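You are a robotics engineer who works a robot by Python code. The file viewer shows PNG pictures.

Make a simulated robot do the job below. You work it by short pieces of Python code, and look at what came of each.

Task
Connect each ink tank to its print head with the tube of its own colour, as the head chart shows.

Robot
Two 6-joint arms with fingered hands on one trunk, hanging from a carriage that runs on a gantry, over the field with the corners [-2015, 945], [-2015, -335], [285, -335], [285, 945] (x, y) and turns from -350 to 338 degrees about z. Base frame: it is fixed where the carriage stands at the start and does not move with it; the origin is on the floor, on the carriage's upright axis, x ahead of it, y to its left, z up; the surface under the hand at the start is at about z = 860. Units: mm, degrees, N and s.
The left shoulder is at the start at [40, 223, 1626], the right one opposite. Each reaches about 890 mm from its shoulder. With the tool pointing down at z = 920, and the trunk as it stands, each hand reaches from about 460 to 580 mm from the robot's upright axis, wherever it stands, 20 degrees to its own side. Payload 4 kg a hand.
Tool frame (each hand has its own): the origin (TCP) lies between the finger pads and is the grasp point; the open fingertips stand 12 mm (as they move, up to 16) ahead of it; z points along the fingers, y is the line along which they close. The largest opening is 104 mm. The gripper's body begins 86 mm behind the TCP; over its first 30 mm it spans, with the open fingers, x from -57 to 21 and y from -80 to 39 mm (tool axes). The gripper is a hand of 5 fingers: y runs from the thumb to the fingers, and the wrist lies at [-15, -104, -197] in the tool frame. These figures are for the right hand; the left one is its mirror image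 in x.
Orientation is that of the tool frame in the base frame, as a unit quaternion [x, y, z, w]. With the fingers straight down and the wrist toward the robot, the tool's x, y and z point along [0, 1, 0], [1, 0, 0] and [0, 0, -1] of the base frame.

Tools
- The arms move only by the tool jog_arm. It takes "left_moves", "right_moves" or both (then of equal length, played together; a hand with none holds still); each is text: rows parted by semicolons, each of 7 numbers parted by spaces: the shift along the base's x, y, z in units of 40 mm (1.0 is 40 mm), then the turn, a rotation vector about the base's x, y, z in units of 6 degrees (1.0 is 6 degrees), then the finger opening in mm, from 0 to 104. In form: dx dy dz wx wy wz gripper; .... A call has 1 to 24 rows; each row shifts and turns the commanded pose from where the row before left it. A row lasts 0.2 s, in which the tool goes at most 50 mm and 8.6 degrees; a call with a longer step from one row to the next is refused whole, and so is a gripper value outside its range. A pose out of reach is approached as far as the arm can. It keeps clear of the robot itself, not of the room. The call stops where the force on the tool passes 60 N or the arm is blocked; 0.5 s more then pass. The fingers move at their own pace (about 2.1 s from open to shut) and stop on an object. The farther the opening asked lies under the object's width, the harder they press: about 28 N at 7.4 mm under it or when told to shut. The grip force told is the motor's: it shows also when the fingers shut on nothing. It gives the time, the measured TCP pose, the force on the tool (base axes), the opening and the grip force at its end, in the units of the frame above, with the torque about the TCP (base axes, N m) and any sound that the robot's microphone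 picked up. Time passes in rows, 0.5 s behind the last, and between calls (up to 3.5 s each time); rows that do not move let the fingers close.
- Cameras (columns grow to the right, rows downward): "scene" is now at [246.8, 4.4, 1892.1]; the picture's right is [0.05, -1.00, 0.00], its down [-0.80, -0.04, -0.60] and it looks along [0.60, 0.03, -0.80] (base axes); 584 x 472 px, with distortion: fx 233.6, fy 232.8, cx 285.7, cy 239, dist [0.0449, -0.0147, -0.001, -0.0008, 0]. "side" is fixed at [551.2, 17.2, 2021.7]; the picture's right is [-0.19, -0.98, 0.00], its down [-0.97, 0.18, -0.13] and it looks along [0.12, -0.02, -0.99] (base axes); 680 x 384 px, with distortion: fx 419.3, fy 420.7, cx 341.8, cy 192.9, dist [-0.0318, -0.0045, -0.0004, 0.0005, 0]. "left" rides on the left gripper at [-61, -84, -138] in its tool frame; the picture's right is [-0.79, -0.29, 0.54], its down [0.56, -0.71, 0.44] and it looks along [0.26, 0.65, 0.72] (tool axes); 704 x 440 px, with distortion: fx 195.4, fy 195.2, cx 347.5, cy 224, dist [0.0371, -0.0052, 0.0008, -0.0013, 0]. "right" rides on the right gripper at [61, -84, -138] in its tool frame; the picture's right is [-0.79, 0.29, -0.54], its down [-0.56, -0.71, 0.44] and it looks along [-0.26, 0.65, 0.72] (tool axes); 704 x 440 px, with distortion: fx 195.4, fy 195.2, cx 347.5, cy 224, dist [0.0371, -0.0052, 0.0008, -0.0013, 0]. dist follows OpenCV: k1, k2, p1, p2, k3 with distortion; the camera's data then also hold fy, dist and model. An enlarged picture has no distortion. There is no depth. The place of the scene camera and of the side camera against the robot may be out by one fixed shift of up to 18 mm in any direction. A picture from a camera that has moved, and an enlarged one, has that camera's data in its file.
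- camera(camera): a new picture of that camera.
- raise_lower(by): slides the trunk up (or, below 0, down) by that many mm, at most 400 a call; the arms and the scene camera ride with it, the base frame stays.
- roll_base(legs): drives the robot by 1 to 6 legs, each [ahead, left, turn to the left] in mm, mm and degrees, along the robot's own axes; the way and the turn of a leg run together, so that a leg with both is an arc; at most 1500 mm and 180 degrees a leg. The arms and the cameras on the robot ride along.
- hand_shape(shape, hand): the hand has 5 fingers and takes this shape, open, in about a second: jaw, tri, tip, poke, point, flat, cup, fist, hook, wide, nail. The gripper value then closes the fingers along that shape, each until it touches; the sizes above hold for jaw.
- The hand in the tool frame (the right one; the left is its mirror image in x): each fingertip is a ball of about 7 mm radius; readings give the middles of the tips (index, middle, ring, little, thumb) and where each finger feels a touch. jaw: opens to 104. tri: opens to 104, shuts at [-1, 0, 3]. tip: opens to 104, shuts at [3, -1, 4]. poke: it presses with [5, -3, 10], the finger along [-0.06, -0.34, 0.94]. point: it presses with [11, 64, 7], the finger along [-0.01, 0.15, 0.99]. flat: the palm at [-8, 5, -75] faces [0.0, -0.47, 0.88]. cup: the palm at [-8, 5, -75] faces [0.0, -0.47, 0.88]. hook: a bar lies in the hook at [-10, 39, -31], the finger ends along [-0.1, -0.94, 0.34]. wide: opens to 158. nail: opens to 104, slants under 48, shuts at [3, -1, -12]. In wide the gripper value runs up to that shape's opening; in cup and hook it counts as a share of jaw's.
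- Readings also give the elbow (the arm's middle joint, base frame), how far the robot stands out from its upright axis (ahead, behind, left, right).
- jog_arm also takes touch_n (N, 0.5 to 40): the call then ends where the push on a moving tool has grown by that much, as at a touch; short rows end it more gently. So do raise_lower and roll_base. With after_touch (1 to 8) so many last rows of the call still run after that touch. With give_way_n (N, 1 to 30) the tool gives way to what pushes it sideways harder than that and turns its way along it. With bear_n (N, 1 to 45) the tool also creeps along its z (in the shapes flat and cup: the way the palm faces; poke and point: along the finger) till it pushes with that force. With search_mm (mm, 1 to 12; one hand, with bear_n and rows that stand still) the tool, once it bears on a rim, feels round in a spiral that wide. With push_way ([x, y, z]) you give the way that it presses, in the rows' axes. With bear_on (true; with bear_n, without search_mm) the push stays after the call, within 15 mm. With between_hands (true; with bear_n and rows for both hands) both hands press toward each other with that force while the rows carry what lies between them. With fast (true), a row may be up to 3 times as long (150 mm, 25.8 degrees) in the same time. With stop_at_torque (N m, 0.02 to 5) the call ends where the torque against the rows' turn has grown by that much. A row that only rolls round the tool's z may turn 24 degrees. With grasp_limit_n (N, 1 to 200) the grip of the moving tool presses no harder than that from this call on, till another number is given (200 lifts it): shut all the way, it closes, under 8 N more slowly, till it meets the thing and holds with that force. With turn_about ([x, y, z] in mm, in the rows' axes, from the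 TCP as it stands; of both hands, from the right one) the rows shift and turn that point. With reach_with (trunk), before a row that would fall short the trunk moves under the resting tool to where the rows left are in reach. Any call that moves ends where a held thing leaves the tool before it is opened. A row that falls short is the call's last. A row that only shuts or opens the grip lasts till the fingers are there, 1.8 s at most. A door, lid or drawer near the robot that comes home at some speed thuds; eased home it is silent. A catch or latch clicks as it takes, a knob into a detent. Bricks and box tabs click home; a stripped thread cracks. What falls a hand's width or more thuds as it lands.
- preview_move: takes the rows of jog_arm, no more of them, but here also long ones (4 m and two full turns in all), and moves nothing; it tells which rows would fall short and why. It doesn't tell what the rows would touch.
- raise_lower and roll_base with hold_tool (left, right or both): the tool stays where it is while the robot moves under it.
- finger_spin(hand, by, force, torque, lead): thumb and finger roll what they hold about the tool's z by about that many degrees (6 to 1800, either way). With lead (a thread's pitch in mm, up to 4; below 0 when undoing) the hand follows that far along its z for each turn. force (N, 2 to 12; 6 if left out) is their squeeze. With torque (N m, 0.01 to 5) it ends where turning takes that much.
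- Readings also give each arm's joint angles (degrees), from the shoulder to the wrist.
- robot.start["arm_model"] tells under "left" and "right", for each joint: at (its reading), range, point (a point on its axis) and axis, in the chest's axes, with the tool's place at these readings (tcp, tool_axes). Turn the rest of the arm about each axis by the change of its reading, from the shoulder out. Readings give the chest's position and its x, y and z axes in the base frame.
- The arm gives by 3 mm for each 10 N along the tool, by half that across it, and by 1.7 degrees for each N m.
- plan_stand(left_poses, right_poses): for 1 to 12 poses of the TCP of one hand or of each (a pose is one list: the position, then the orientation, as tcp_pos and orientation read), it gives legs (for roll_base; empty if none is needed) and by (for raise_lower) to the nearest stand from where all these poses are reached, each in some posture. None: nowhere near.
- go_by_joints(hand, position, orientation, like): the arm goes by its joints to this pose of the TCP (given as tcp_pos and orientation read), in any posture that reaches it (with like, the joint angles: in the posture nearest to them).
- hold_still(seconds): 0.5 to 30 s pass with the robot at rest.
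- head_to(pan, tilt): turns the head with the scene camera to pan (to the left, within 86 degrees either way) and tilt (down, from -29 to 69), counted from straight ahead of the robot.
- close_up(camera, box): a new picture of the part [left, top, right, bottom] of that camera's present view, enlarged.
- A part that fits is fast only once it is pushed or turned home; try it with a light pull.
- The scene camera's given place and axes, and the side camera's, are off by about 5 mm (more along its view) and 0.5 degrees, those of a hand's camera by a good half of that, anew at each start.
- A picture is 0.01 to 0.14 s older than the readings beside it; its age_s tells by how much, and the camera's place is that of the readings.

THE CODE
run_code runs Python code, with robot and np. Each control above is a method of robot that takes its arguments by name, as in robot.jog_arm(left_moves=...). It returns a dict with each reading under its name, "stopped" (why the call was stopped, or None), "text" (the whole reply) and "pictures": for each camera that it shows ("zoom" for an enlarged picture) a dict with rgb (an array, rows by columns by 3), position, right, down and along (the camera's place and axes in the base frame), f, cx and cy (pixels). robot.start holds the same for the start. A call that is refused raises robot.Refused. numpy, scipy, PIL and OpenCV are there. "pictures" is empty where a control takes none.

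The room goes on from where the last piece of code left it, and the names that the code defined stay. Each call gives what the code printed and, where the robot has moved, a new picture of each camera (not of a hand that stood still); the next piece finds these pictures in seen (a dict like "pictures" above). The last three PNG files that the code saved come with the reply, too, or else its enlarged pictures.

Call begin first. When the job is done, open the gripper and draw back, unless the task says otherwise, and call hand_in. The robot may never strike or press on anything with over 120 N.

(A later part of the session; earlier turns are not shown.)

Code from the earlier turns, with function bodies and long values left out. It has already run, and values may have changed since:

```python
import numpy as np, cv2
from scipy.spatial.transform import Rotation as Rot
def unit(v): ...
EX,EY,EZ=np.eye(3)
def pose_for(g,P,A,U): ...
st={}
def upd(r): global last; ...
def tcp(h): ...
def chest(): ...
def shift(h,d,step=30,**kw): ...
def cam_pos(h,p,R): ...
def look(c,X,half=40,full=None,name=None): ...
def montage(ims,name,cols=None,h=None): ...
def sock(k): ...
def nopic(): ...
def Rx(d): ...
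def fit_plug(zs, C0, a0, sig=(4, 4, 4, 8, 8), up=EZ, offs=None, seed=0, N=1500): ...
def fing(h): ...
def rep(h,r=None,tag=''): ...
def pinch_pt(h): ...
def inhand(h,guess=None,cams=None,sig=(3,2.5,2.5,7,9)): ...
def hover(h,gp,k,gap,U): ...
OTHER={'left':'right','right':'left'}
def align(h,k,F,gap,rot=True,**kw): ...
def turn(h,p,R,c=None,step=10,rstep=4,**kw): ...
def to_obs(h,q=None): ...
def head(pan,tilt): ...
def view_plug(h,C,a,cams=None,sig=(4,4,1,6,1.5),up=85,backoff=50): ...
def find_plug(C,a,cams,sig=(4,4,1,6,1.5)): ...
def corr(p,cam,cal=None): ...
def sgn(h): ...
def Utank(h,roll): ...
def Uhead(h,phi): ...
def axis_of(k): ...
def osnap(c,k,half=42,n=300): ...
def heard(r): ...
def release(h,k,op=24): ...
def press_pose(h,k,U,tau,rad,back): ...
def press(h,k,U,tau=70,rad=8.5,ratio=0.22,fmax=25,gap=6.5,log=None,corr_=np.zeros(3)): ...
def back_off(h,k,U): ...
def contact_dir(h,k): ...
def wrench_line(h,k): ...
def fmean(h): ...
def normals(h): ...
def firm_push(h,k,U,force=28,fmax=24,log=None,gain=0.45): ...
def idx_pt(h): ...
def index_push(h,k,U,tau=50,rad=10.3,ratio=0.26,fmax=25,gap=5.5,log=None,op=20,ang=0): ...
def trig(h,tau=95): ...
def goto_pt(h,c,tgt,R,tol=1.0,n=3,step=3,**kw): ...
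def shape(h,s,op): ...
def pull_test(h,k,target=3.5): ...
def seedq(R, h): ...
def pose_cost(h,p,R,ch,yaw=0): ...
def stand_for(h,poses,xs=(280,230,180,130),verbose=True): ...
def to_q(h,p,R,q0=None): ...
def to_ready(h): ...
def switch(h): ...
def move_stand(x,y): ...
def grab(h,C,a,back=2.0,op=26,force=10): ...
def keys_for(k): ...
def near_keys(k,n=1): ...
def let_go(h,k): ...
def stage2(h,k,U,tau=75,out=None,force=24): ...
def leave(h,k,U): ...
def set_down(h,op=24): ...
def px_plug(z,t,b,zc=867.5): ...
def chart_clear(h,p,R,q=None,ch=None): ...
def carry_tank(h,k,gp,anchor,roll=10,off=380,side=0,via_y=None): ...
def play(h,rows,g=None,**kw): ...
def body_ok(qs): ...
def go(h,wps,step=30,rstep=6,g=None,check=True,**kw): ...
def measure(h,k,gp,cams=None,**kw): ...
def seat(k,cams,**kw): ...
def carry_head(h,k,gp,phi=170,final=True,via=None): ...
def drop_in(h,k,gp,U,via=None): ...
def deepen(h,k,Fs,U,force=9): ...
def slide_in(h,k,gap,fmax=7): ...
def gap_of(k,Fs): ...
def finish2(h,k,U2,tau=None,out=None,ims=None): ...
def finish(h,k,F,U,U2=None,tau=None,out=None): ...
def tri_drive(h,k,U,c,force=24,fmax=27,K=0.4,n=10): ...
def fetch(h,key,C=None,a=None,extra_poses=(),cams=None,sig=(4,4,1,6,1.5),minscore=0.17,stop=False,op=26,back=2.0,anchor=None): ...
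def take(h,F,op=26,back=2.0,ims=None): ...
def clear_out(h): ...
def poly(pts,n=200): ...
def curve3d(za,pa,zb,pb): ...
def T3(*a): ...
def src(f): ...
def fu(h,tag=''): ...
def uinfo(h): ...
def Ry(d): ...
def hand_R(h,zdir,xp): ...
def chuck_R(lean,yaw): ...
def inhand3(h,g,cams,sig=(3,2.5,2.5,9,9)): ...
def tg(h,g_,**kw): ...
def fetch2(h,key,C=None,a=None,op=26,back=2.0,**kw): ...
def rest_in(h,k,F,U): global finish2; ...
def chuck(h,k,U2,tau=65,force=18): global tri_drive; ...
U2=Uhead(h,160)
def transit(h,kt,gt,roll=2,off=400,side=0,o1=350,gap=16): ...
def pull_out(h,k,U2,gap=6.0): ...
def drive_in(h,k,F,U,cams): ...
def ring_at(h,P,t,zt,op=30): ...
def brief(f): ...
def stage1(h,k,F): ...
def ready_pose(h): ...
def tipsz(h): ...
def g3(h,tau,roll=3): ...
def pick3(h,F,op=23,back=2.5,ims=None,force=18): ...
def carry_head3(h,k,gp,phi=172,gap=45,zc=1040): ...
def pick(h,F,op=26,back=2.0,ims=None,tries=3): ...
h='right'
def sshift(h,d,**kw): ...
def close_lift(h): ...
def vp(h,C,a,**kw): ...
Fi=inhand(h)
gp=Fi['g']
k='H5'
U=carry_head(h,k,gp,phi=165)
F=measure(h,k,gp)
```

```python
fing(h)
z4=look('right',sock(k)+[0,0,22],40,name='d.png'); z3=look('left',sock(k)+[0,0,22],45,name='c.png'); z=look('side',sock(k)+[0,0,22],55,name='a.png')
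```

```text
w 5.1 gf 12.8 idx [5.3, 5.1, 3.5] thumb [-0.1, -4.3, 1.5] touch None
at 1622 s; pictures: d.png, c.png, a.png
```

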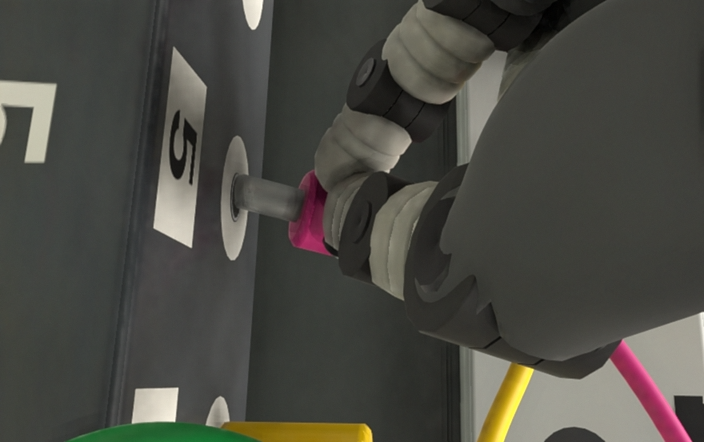

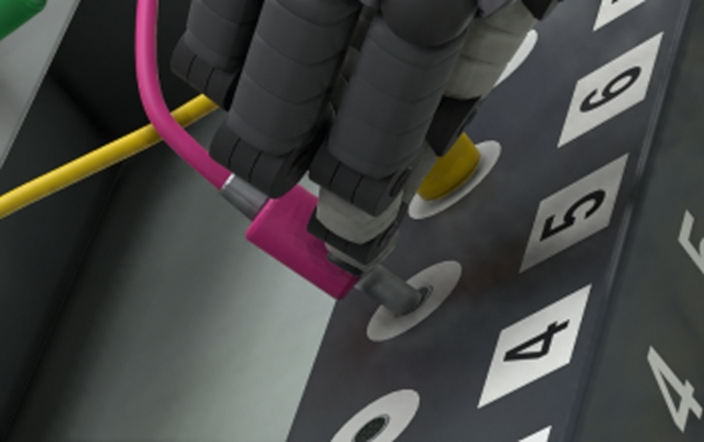

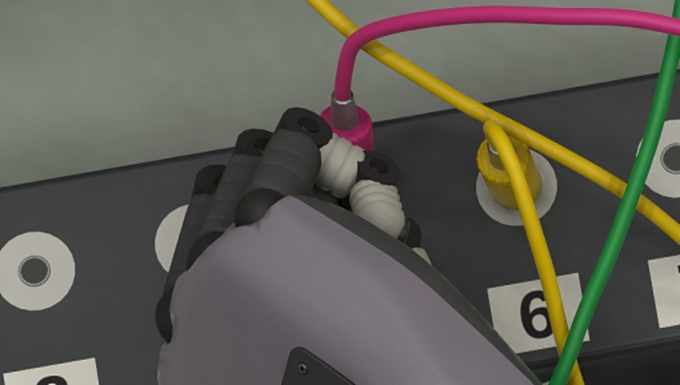

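```python
sshift(h,[-5,0,3],step=1.5)
tg(h,27); fing(h)
S=sock(k); a0=unit([-0.4,0.15,-0.9]); C0=S-a0*25
cams=['right','left','side']
zs=[look(c,C0,40) for c in cams]
Fl=fit_plug(zs,C0,a0,sig=(2,3,3,8,8),up=EX); print(Fl['C']-S,Fl['a'],Fl['score'],'tip',Fl['C']+27*Fl['a']-S)
montage(Fl['ims'],'a.png'); print(pinch_pt(h)-S); nopic()
```

```text
!! R t 1622.4 tcp [928.6, 156.0, 941.6] F [-0.5, 0.2, -0.6] w 3.2 gf 0.0 q [  23   15   78   58  -42 -100] stopped in row 2 (right hand): the held thing left the tool; the commanded pose is now the measured one 
  (cut short)
  w 25.2 gf 0.1 idx [7.0, 19.2, 4.1] thumb [-0.2, -20.9, 3.5] touch None 
[ 9.77 -2.39 23.21] [-0.29  0.03 -0.96] [0.07, 0.14, 0.13] tip [ 1.93 -1.63 -2.61]
[-4.52 -1.26 21.83]
at 1624 s; pictures: scene, right, side, a.png, n.png
```

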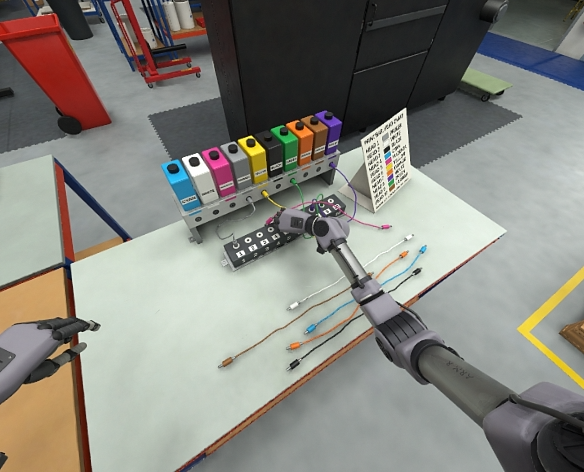

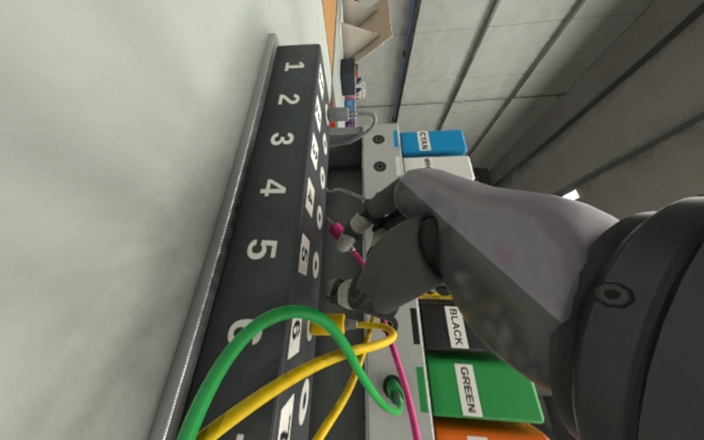

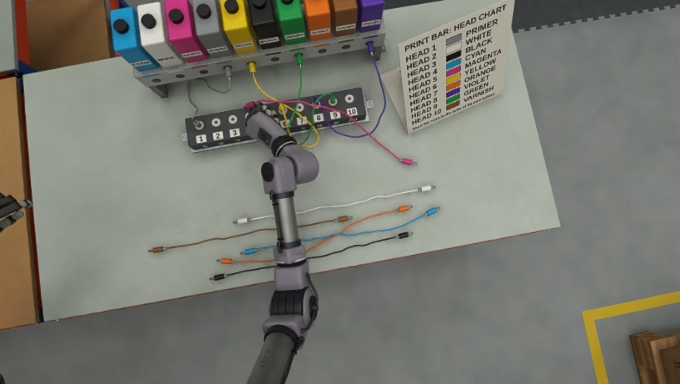

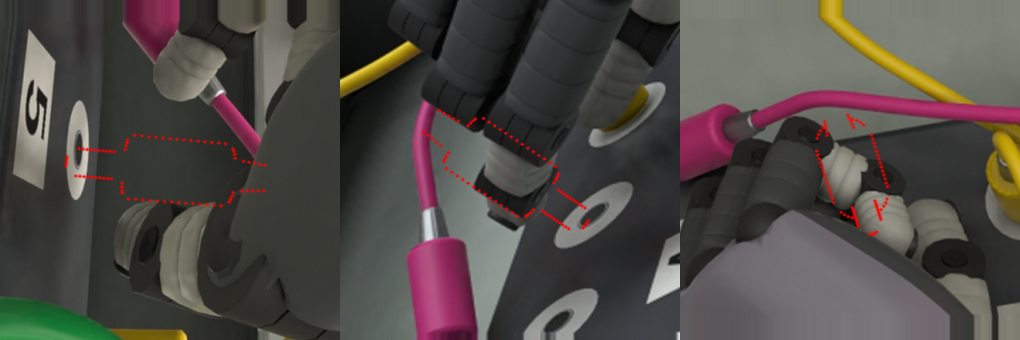

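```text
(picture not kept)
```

```python
r=sshift(h,[-25,0,30],step=5,touch_n=3); r=sshift(h,[-50,-20,60],step=12,touch_n=3); rep(h)
X=np.array([960,195,930.])
z4=look('right',X,60,name='d.png'); z3=look('left',X,70,name='c.png'); z=look('side',X,90,name='a.png')
```

```text
R t 1629.8 tcp [853.5, 137.2, 1032.1] F [-0.1, 0.1, -0.1] w 25.2 gf 0.1 q [ 11  25 106  52 -48 -77]
at 1630 s; pictures: scene, right, side, d.png, c.png, a.png
```

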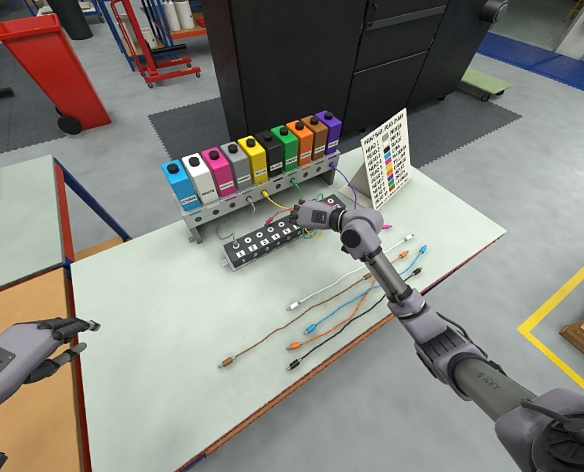

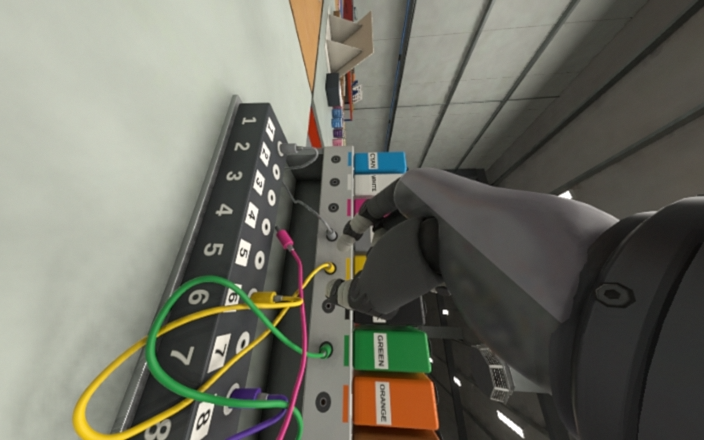

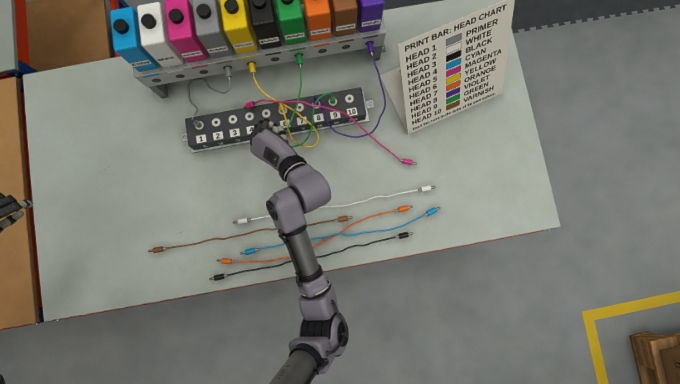

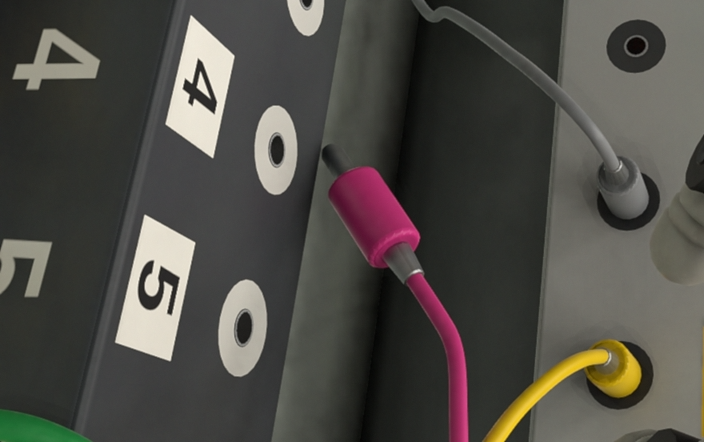

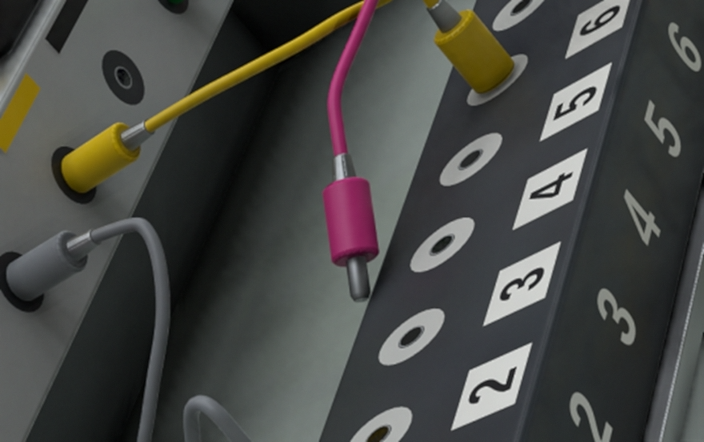

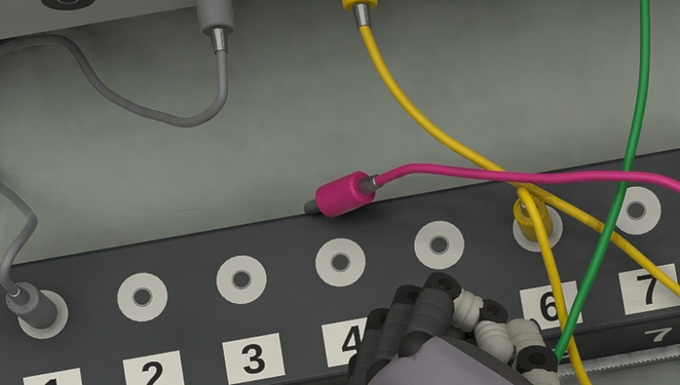

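```python
tipP,e1=T3((z4,327,147),(z3,360,300),(z,305,209)); tailP,e2=T3((z4,415,275),(z3,341,155),(z,378,181)); print(tipP,e1,tailP,e2,np.linalg.norm(tipP-tailP))
a0=unit(tipP-tailP); C0=(tipP+tailP)/2-2*a0
zs=[look(c,C0,40) for c in ['right','left','side']]
Fl=fit_plug(zs,C0,a0,sig=(2,2,2,5,5),up=EZ); print(Fl['C'],Fl['a'],Fl['score']); montage(Fl['ims'],'a.png')
print('magenta'); curve3d(z,[(410,168),(450,171),(500,176)],z3,[(341,155),(335,110),(340,70),(355,35),(372,0)])
print('yellow'); curve3d(z,[(366,35),(390,85),(430,127),(480,160)],z3,[(148,127),(200,95),(260,60),(320,27),(360,8)])
print('grey'); curve3d(z,[(221,60),(220,100),(190,123)],z3,[(92,235),(130,225),(155,245),(163,290),(158,360),(146,440)])
```

```text
[960.3  215.4  915.91] [0.33, 1.01, 0.82] [955.39 176.26 947.59] [0.96, 1.19, 0.91] 50.59473630623188
[957.44 193.99 933.8 ] [ 0.09  0.78 -0.62] [0.52, 0.62, 0.53]
magenta
(410, 168) [([960.0, 161.0, 947.0], 0.13)]
(450, 171) [([949.0, 141.0, 963.0], 0.66)]
(500, 176) []
yellow
(366, 35) [([1007.0, 165.0, 988.0], 0.02)]
(390, 85) [([984.0, 159.0, 985.0], 0.32)]
(430, 127) [([964.0, 145.0, 978.0], 0.63)]
(480, 160) [([949.0, 127.0, 969.0], 0.94)]
grey
(221, 60) [([1006.0, 228.0, 989.0], 0.02), ([1036.0, 242.0, 922.0], 0.94)]
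(220, 100) [([991.0, 233.0, 983.0], 0.19), ([1003.0, 238.0, 956.0], 0.53)]
(190, 123) [([981.0, 246.0, 988.0], 0.2), ([991.0, 251.0, 964.0], 0.51)]
at 1630 s; pictures: a.png
```

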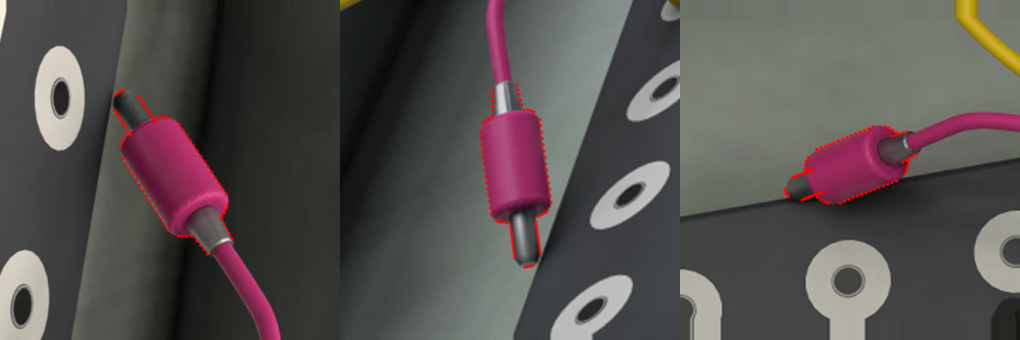

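```python
shift(h,[-20,0,50],step=15); to_ready(h)
h='left'; switch(h); to_ready(h); shape(h,'tri',27)
aM=Fl['a']; uM=-unit(EZ-aM*(aM@EZ))
uM=Rot.from_rotvec(aM*np.radians(-13)).as_matrix()@uM
gM=(np.array([1.5,-0.5,3.5]),)+tuple(trig(h,125)[1:])
Pg=Fl['C']-3.5*aM
pM,RM=pose_for(gM,Pg,aM,uM); print('tool z',RM[:,2],'y',RM[:,1],'cam',cam_pos(h,pM,RM).round(),'wrist',(pM+RM@[15,-104,-197]).round())
UT=Rx(30)@(-EZ); pT,RT=hover(h,gM,'T3',-10,UT); print('tank: cam',cam_pos(h,pT,RT).round(),'wrist',(pT+RT@[15,-104,-197]).round())
x,y=stand_for(h,[(pM,RM),(pM+[-20,0,110],RM)],xs=(280,)); stand_for(h,[(pT,RT)],xs=(280,)); nopic()
```

```text
obs R t 1634.8 tcp [736.4, 226.0, 1084.9] F [-0.3, 0.0, -0.6] w 25.2 gf 0.0 q [ 12  24 126  43 -87  51]  
obs R t 1638.6 tcp [752.2, 235.1, 1123.3] F [0.3, 0.1, 0.3] w 25.2 gf 0.0 q [ 14  33 126  67 -71 -27]  
obs L t 1644.0 tcp [737.5, 694.6, 1087.3] F [0.5, 1.0, 0.0] w 23.8 gf 0.0 q [ 13  22 126  42 -89  49]  
tool z [ 0.16  0.28 -0.95] y [0.98 0.03 0.18] cam [ 857.   89. 1038.] wrist [ 822.  145. 1111.]
tank: cam [ 877.  347. 1057.] wrist [ 872.  316. 1150.]
stand 1.1 280 -171 [[30, 4, 71, -13, -54, 0], [32, 5, 89, -10, -73, -4]]
stand 1.0 280 -1 [[40, 4, 68, 23, -66, -125]]
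at 1647 s; pictures: scene, right, left, side, n.png
```

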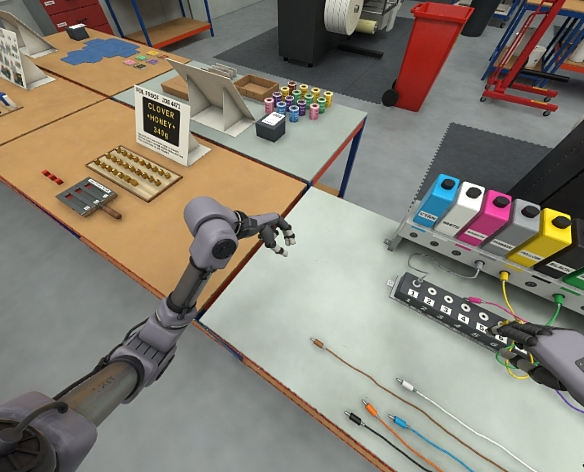

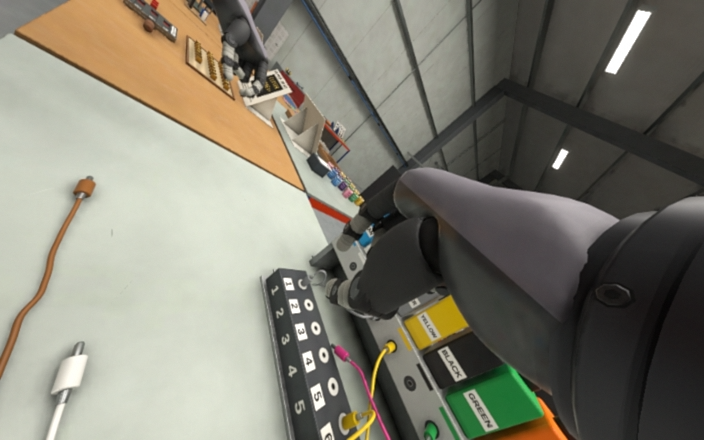

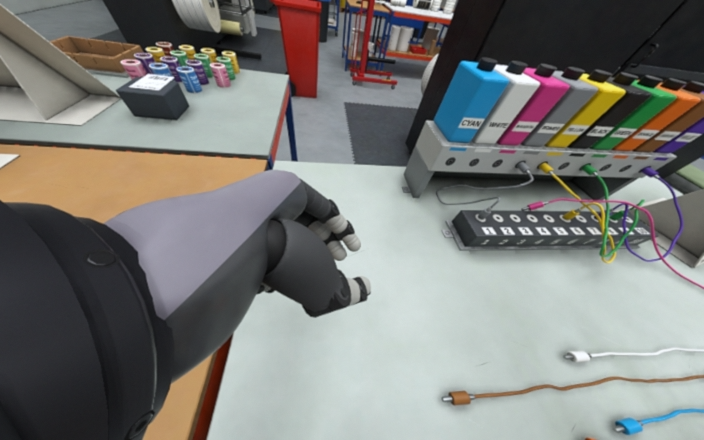

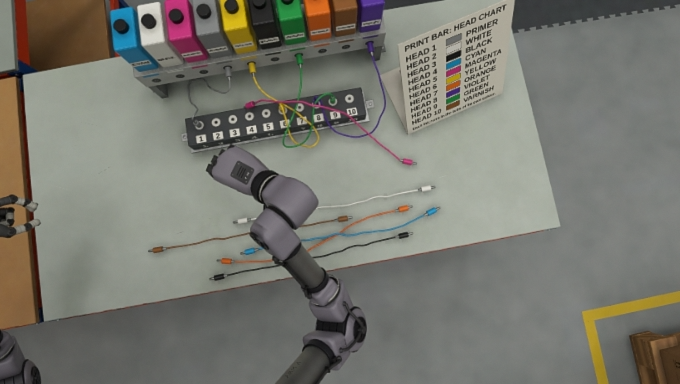

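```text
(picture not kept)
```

```python
move_stand(280,-150)
go(h,[(pM+[-60,0,150],RM),(pM+[-10,0,85],RM)],step=20,rstep=5); rep(h)
zs=[look(c,Fl['C'],40) for c in ['left','scene','right']]
Fl2=fit_plug(zs,Fl['C'],Fl['a'],sig=(2,2,2,4,4),up=EZ); print(Fl2['C'],Fl2['a'],Fl2['score'])
assert np.linalg.norm(Fl2['C']-Fl['C'])<4
r=go(h,[(pM+[0,0,40],RM),(pM+[0,0,14],RM)],step=4,touch_n=2); rep(h); tipsz(h)
montage(Fl2['ims'],'a.png')
z4=look('left',Fl['C']+[0,0,10],55,name='d.png'); z5=look('scene',Fl['C']+[0,0,10],70,name='e.png')
```

```text
rolled [276.4, -150.8, 1347.3] [275.1, -152.9, 0.2] None []
 L t 1654.7 tcp [946.3, 188.0, 1023.6] F [0.9, 0.2, -0.2] w 26.2 gf 0.0 q [ 32   2  83 -13 -68  -3]  
[957.73 193.93 933.75] [ 0.09  0.77 -0.63] [0.49, 0.01, 0.35]
 L t 1658.9 tcp [957.8, 190.6, 953.2] F [0.3, 0.8, 0.4] w 26.2 gf 0.1 q [ 31   2  72 -15 -56   0]  
  tips z idx 951.3 mid 955.6 th 946.6 F [0.3, 0.8, 0.4] touch [True, True, False, False, True] w 26.2 gf 0.1
at 1659 s; pictures: scene, right, left, side, a.png, d.png, e.png
```

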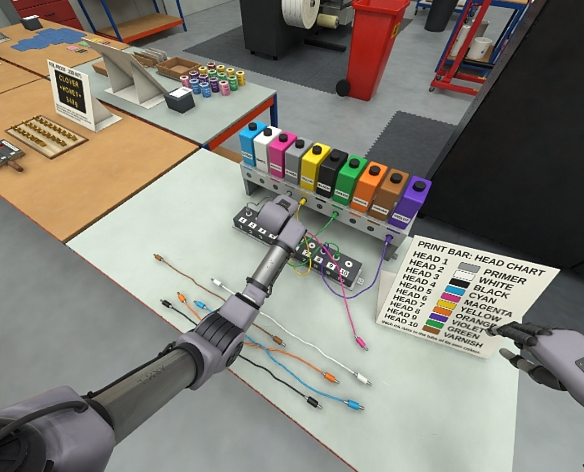

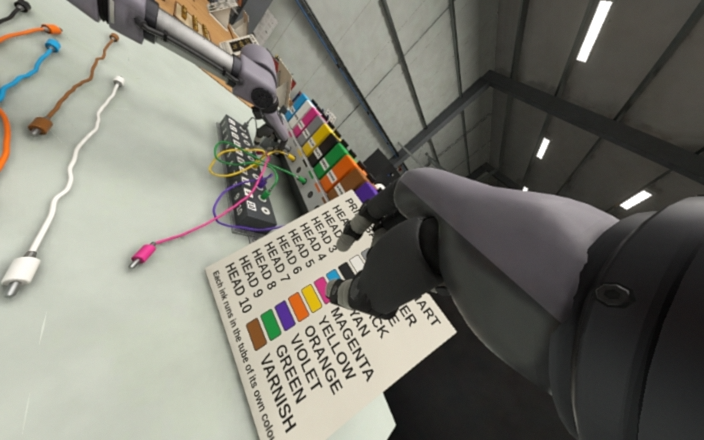

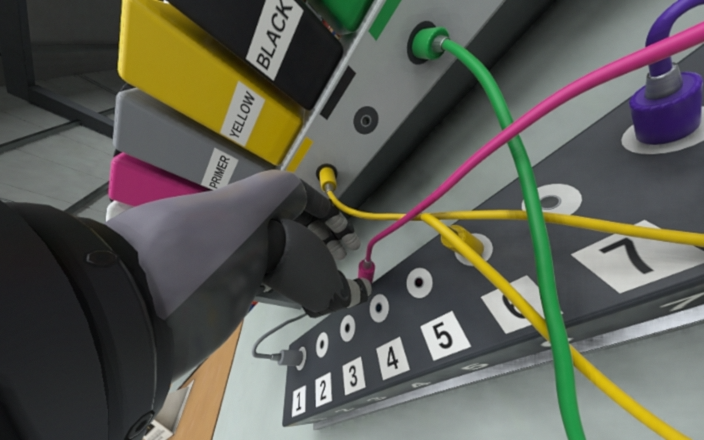

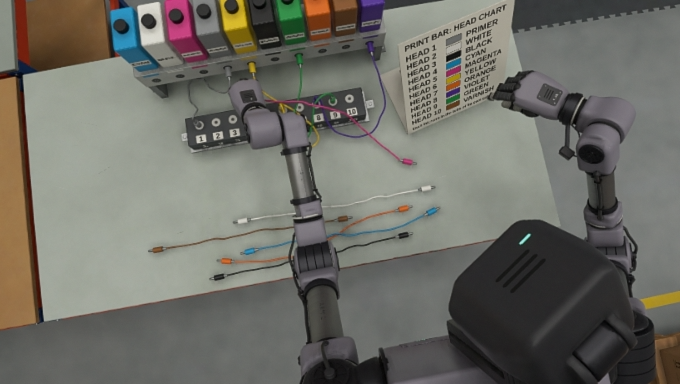

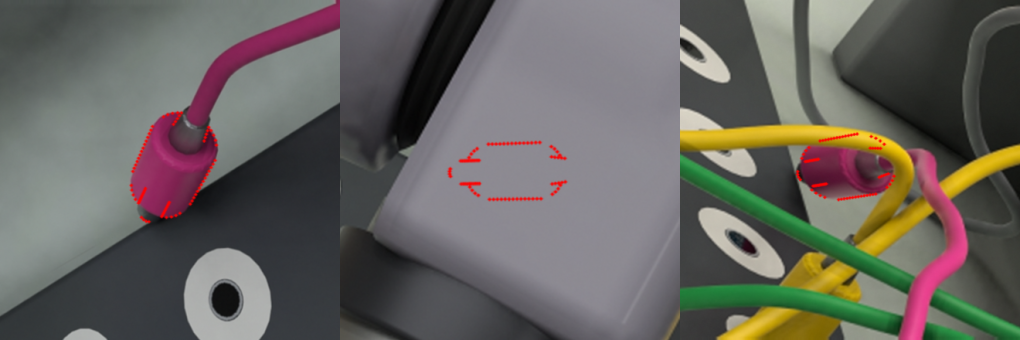

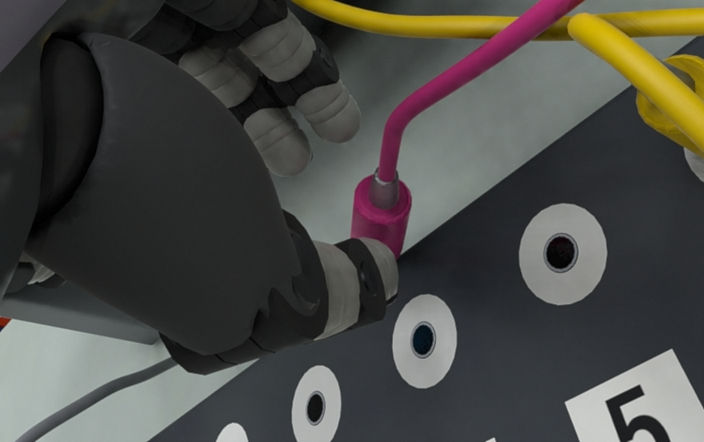

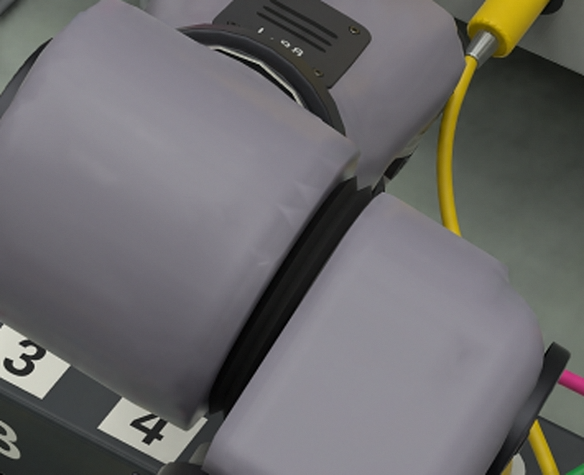

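```python
e,s_=goto_pt(h,gM[0],Pg,RM,step=2.5,touch_n=2); print(e,s_); rep(h)
i0=cv2.resize(look('left',Fl['C'],35)['rgb'],(480,300))
Fl3=fit_plug([look(c,Fl['C'],40) for c in ['left','right']],Fl['C'],Fl['a'],sig=(2,2,2,4,4),up=EZ); print(Fl3['C']-Fl['C'],Fl3['a'],Fl3['score'])
assert np.linalg.norm(Fl3['C']-Fl['C'])<4
tg(h,18,grasp_limit_n=6); tg(h,0,grasp_limit_n=6); fing(h); tg(h,0,grasp_limit_n=18); fing(h)
i1=cv2.resize(look('left',Fl['C'],35)['rgb'],(480,300)); montage([i0,i1]+Fl3['ims'],'a.png',h=300); nopic()
```

```text
[-0.4  -0.14 -1.66] None
 L t 1661.7 tcp [956.8, 188.7, 937.3] F [-0.5, -0.5, 0.0] w 26.7 gf 0.0 q [ 30   2  70 -15 -54   1]  
[-0.04 -1.7  -1.54] [ 0.13  0.78 -0.61] [0.38, 0.28]
  w 8.5 gf 3.9 idx [-7.2, 13.0, 4.5] thumb [0.5, -12.3, 2.5] touch [[-6.4, 7.4, 3.5], [-0.7, -5.9, 3.1]] [[5.9, 7.4, 10.7]]
  w 5.7 gf 17.4 idx [-7.2, 13.0, 4.5] thumb [1.4, -9.8, 1.9] touch [[-5.9, 8.1, 4.0], [0.2, -4.5, 3.8]] [[5.7, 7.8, 11.8]]
at 1666 s; pictures: scene, left, side, a.png, n.png
```

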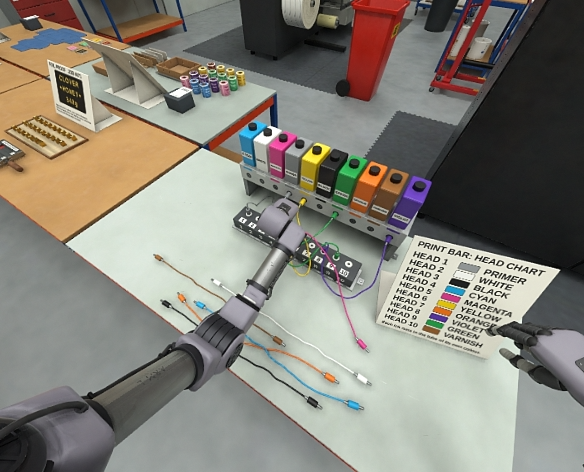

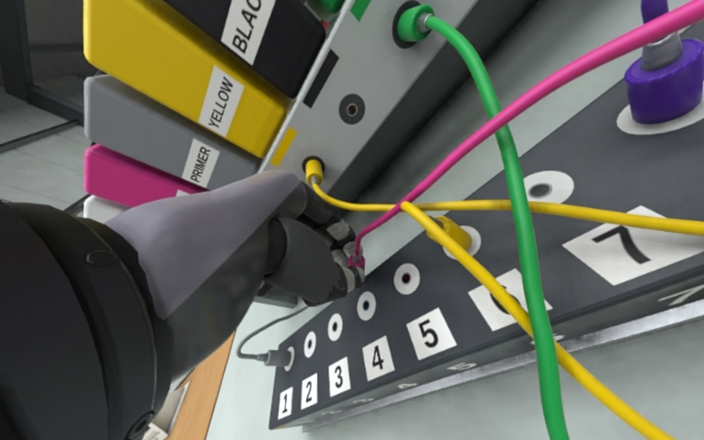

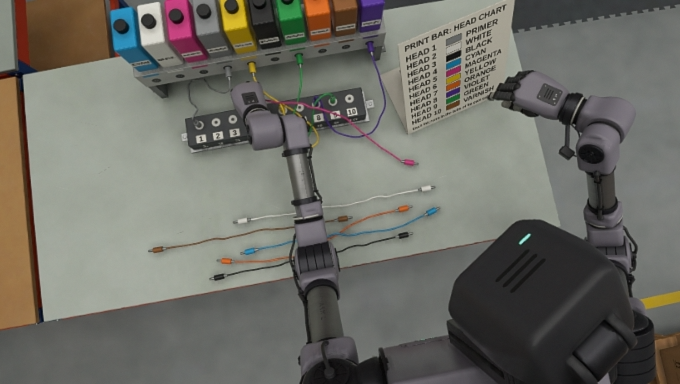

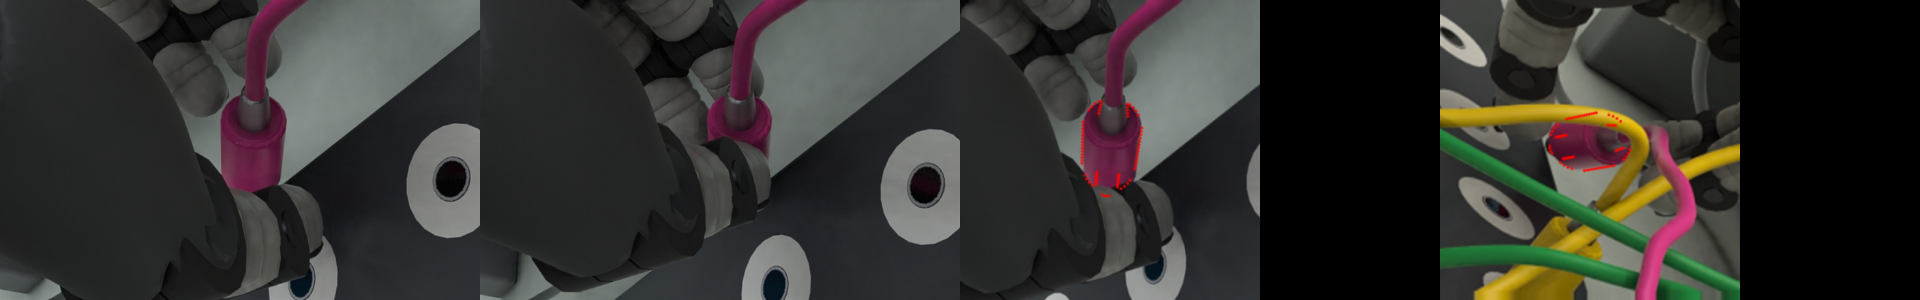

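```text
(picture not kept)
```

```python
p,R=tcp(h); gt=(R.T@(Fl3['C']-p),R.T@Fl3['a'],R.T@unit(uM-Fl3['a']*(uM@Fl3['a'])))
r=shift(h,[-3,8,30],step=4,touch_n=3); rep(h); fing(h)
r=shift(h,[-25,25,70],step=8,touch_n=3); rep(h); fing(h)
Fi=inhand3(h,gt,['left','right','scene']); montage(Fi['ims'],'a.png'); print(gt); nopic()
```

```text
L t 1667.9 tcp [952.9, 196.3, 969.8] F [0.1, 0.6, 0.1] w 4.1 gf 13.0 q [ 31   3  75 -13 -59  -1]  
  w 4.1 gf 13.0 idx [-7.2, 13.0, 4.5] thumb [0.9, -5.9, 1.2] touch [[-4.9, 10.0, 4.0], [2.0, -3.2, 1.6]] []
 L t 1671.4 tcp [929.4, 222.8, 1036.9] F [-0.1, -0.7, 0.9] w 4.1 gf 12.5 q [ 31   7  88  -8 -72  -4]  
  w 4.1 gf 12.5 idx [-7.2, 13.0, 4.5] thumb [0.8, -6.6, 2.0] touch [[-6.1, 10.0, 4.2], [0.7, -3.2, 2.0]] []
inhand3 [array([-0.41,  1.31,  8.97]), array([0.45, 0.01, 0.89]), array([-0.89, -0.  ,  0.45])] [0.33, 0.3, 0.01] [-0.25  0.96 -0.08 -0.1 ]
(array([ 1.76, -2.91,  6.66]), array([0.58, 0.04, 0.82]), array([-0.82,  0.  ,  0.58]))
at 1672 s; pictures: scene, left, side, a.png, n.png
```

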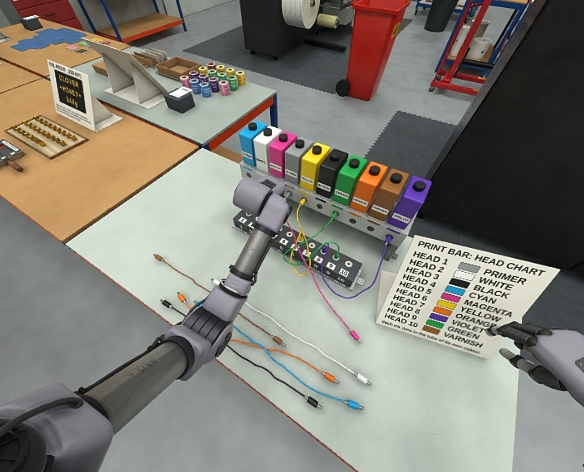

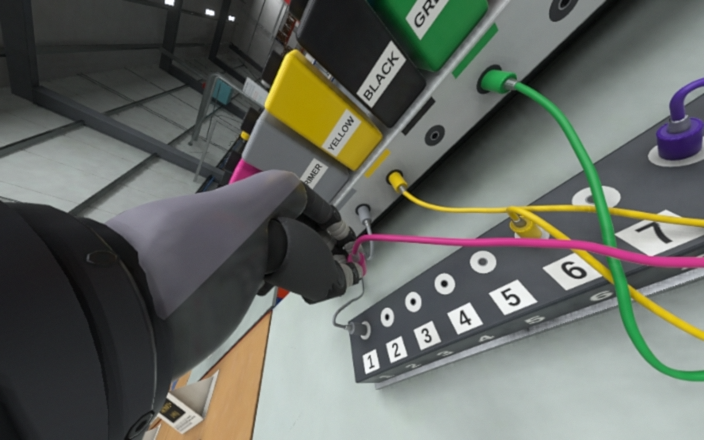

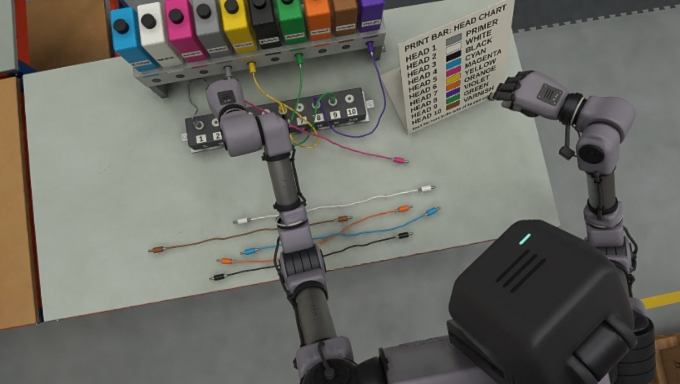

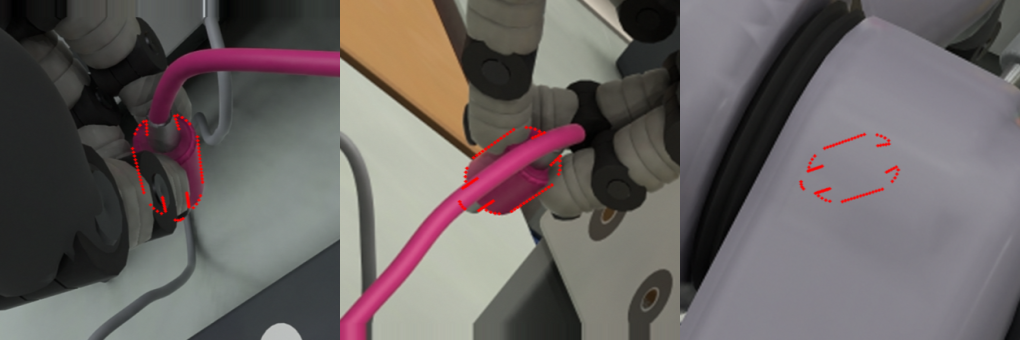

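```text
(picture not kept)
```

```python
print(st[h+'_fingertips'])
p,R=tcp(h)
go(h,[(p+[-80,30,0],R),(p+[-140,45,-105],R)],step=10); fing(h)
tg(h,0,grasp_limit_n=26); tg(h,0); fing(h); print(st[h+'_fingertips'])
Fi=inhand3(h,Fi['g'],['left','right','side']); montage(Fi['ims'],'a.png'); nopic()
```

```text
[[-7.2, 13.0, 4.5], [9.6, 0.7, 0.7], [27.2, -3.9, -65.0], [43.2, -6.9, -70.1], [0.8, -6.6, 2.0]]
  w 0.1 gf 18.1 idx [-6.1, 12.1, 5.1] thumb [1.5, -4.7, 1.5] touch [[-5.6, 10.3, 5.3], [2.8, -2.3, 2.5]] []
  w 0.0 gf 18.2 idx [-6.1, 12.1, 5.1] thumb [1.5, -4.7, 1.5] touch [[-5.7, 9.4, 5.2], [3.3, -3.3, 1.8]] []
[[-6.1, 12.1, 5.1], [10.9, -0.2, 1.8], [26.4, -3.7, -65.8], [43.2, -6.9, -70.1], [1.5, -4.7, 1.5]]
inhand3 [array([-1.21,  2.21, 13.17]), array([0.4 , 0.03, 0.91]), array([-0.91, -0.  ,  0.4 ])] [0.33, 0.23, 0.16] [ 0.49 -0.9  -1.17  0.56]
at 1678 s; pictures: scene, left, side, a.png, n.png
```

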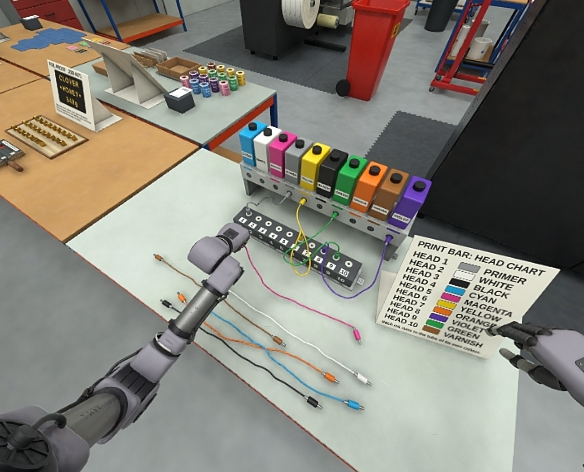

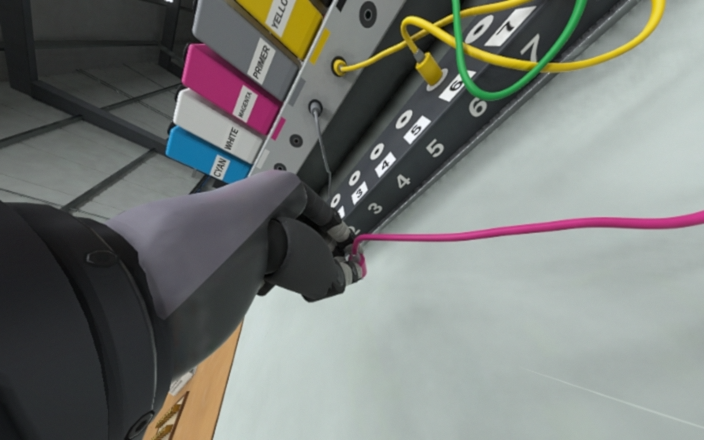

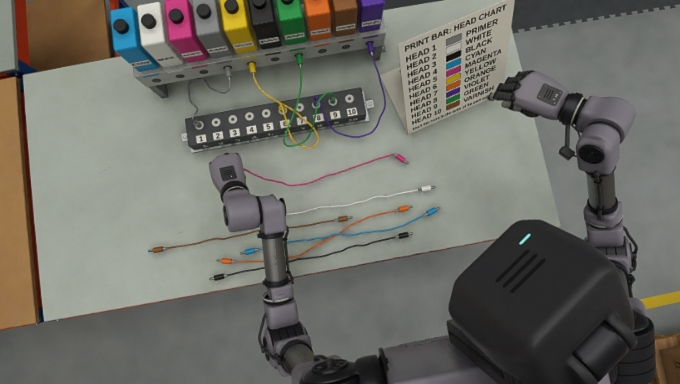

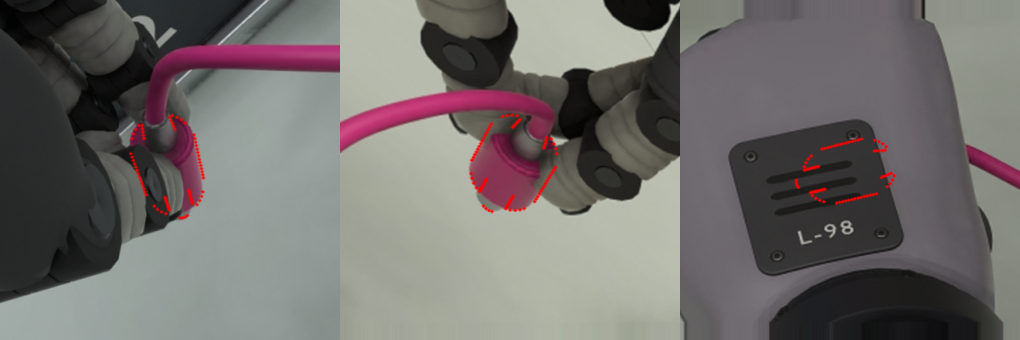

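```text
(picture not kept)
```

```python
gt=Fi['g']
aa=unit([0.0,0.9,-0.42]); uu=-unit(EZ-aa*(aa@EZ))
go(h,[pose_for(gt,[785,275,898],aa,uu)],step=6,rstep=3); rep(h)
r=sshift(h,[0,0,-28],step=2,touch_n=1.5); rep(h)
tg(h,24); sshift(h,[0,-4,12],step=3); sshift(h,[0,0,70],step=12); shift(h,[-10,0,100],step=25)
to_ready(h); shape(h,'tri',26)
z=look('side',[770,60,868],280,name='b.png'); z=look('side',[785,275,868],80,name='a.png'); nopic()
```

```text
L t 1680.4 tcp [782.5, 267.1, 907.5] F [0.3, -0.7, -0.3] w 0.0 gf 18.1 q [  6   4  94 -34 -62  -6]  
 L t 1683.9 tcp [783.0, 267.7, 881.0] F [0.0, -1.4, 0.7] w 0.0 gf 18.3 q [  5   4  89 -36 -57  -2] touch row 14 
obs L t 1693.6 tcp [783.8, 84.1, 1084.0] F [0.8, -0.4, 1.1] w 23.8 gf 0.0 q [ 12  24 126  43 -88  50]
at 1697 s; pictures: scene, left, side, b.png, a.png, n.png
```

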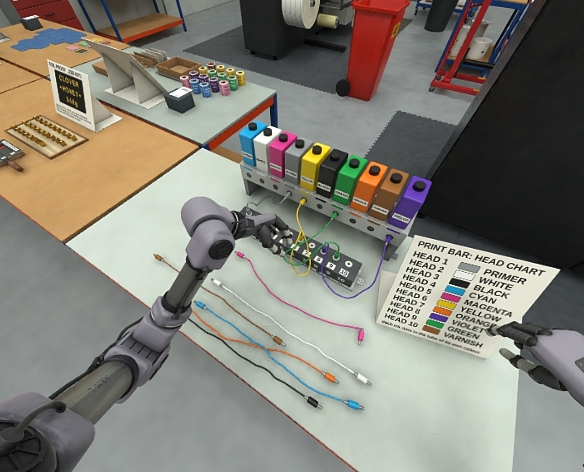

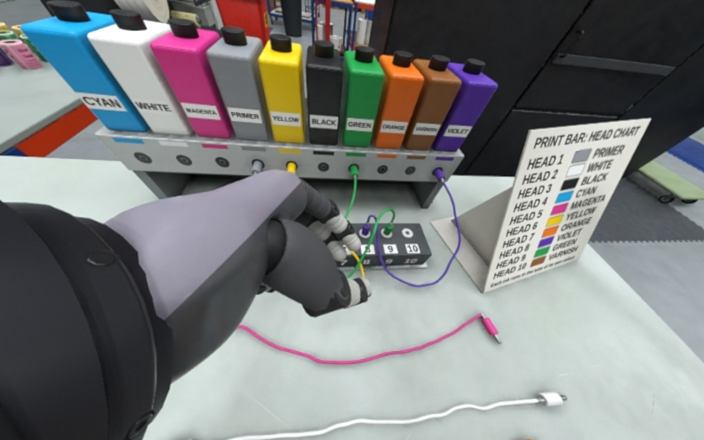

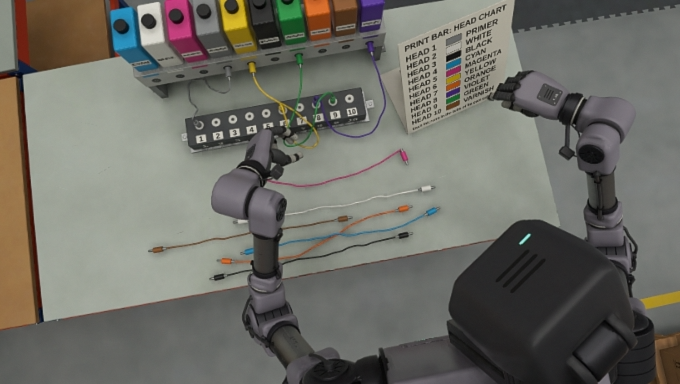

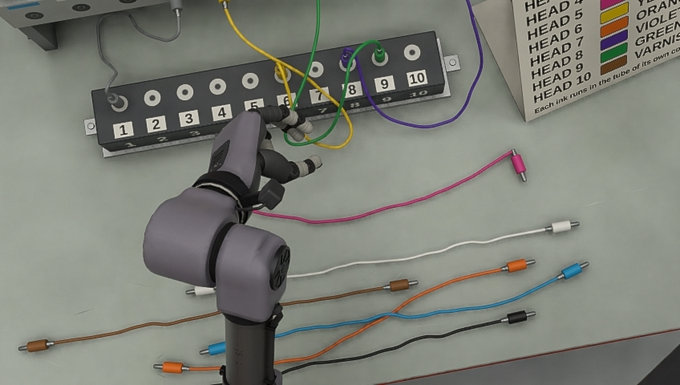

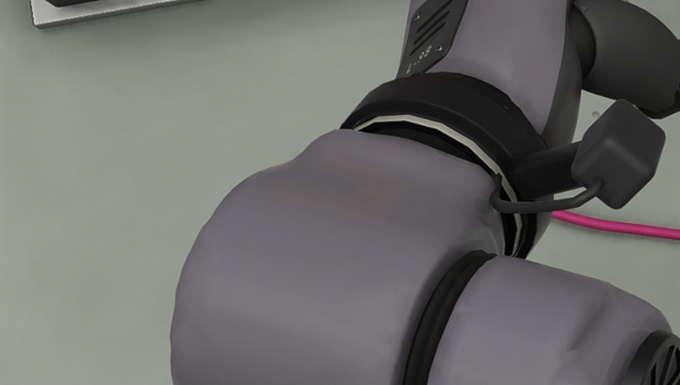

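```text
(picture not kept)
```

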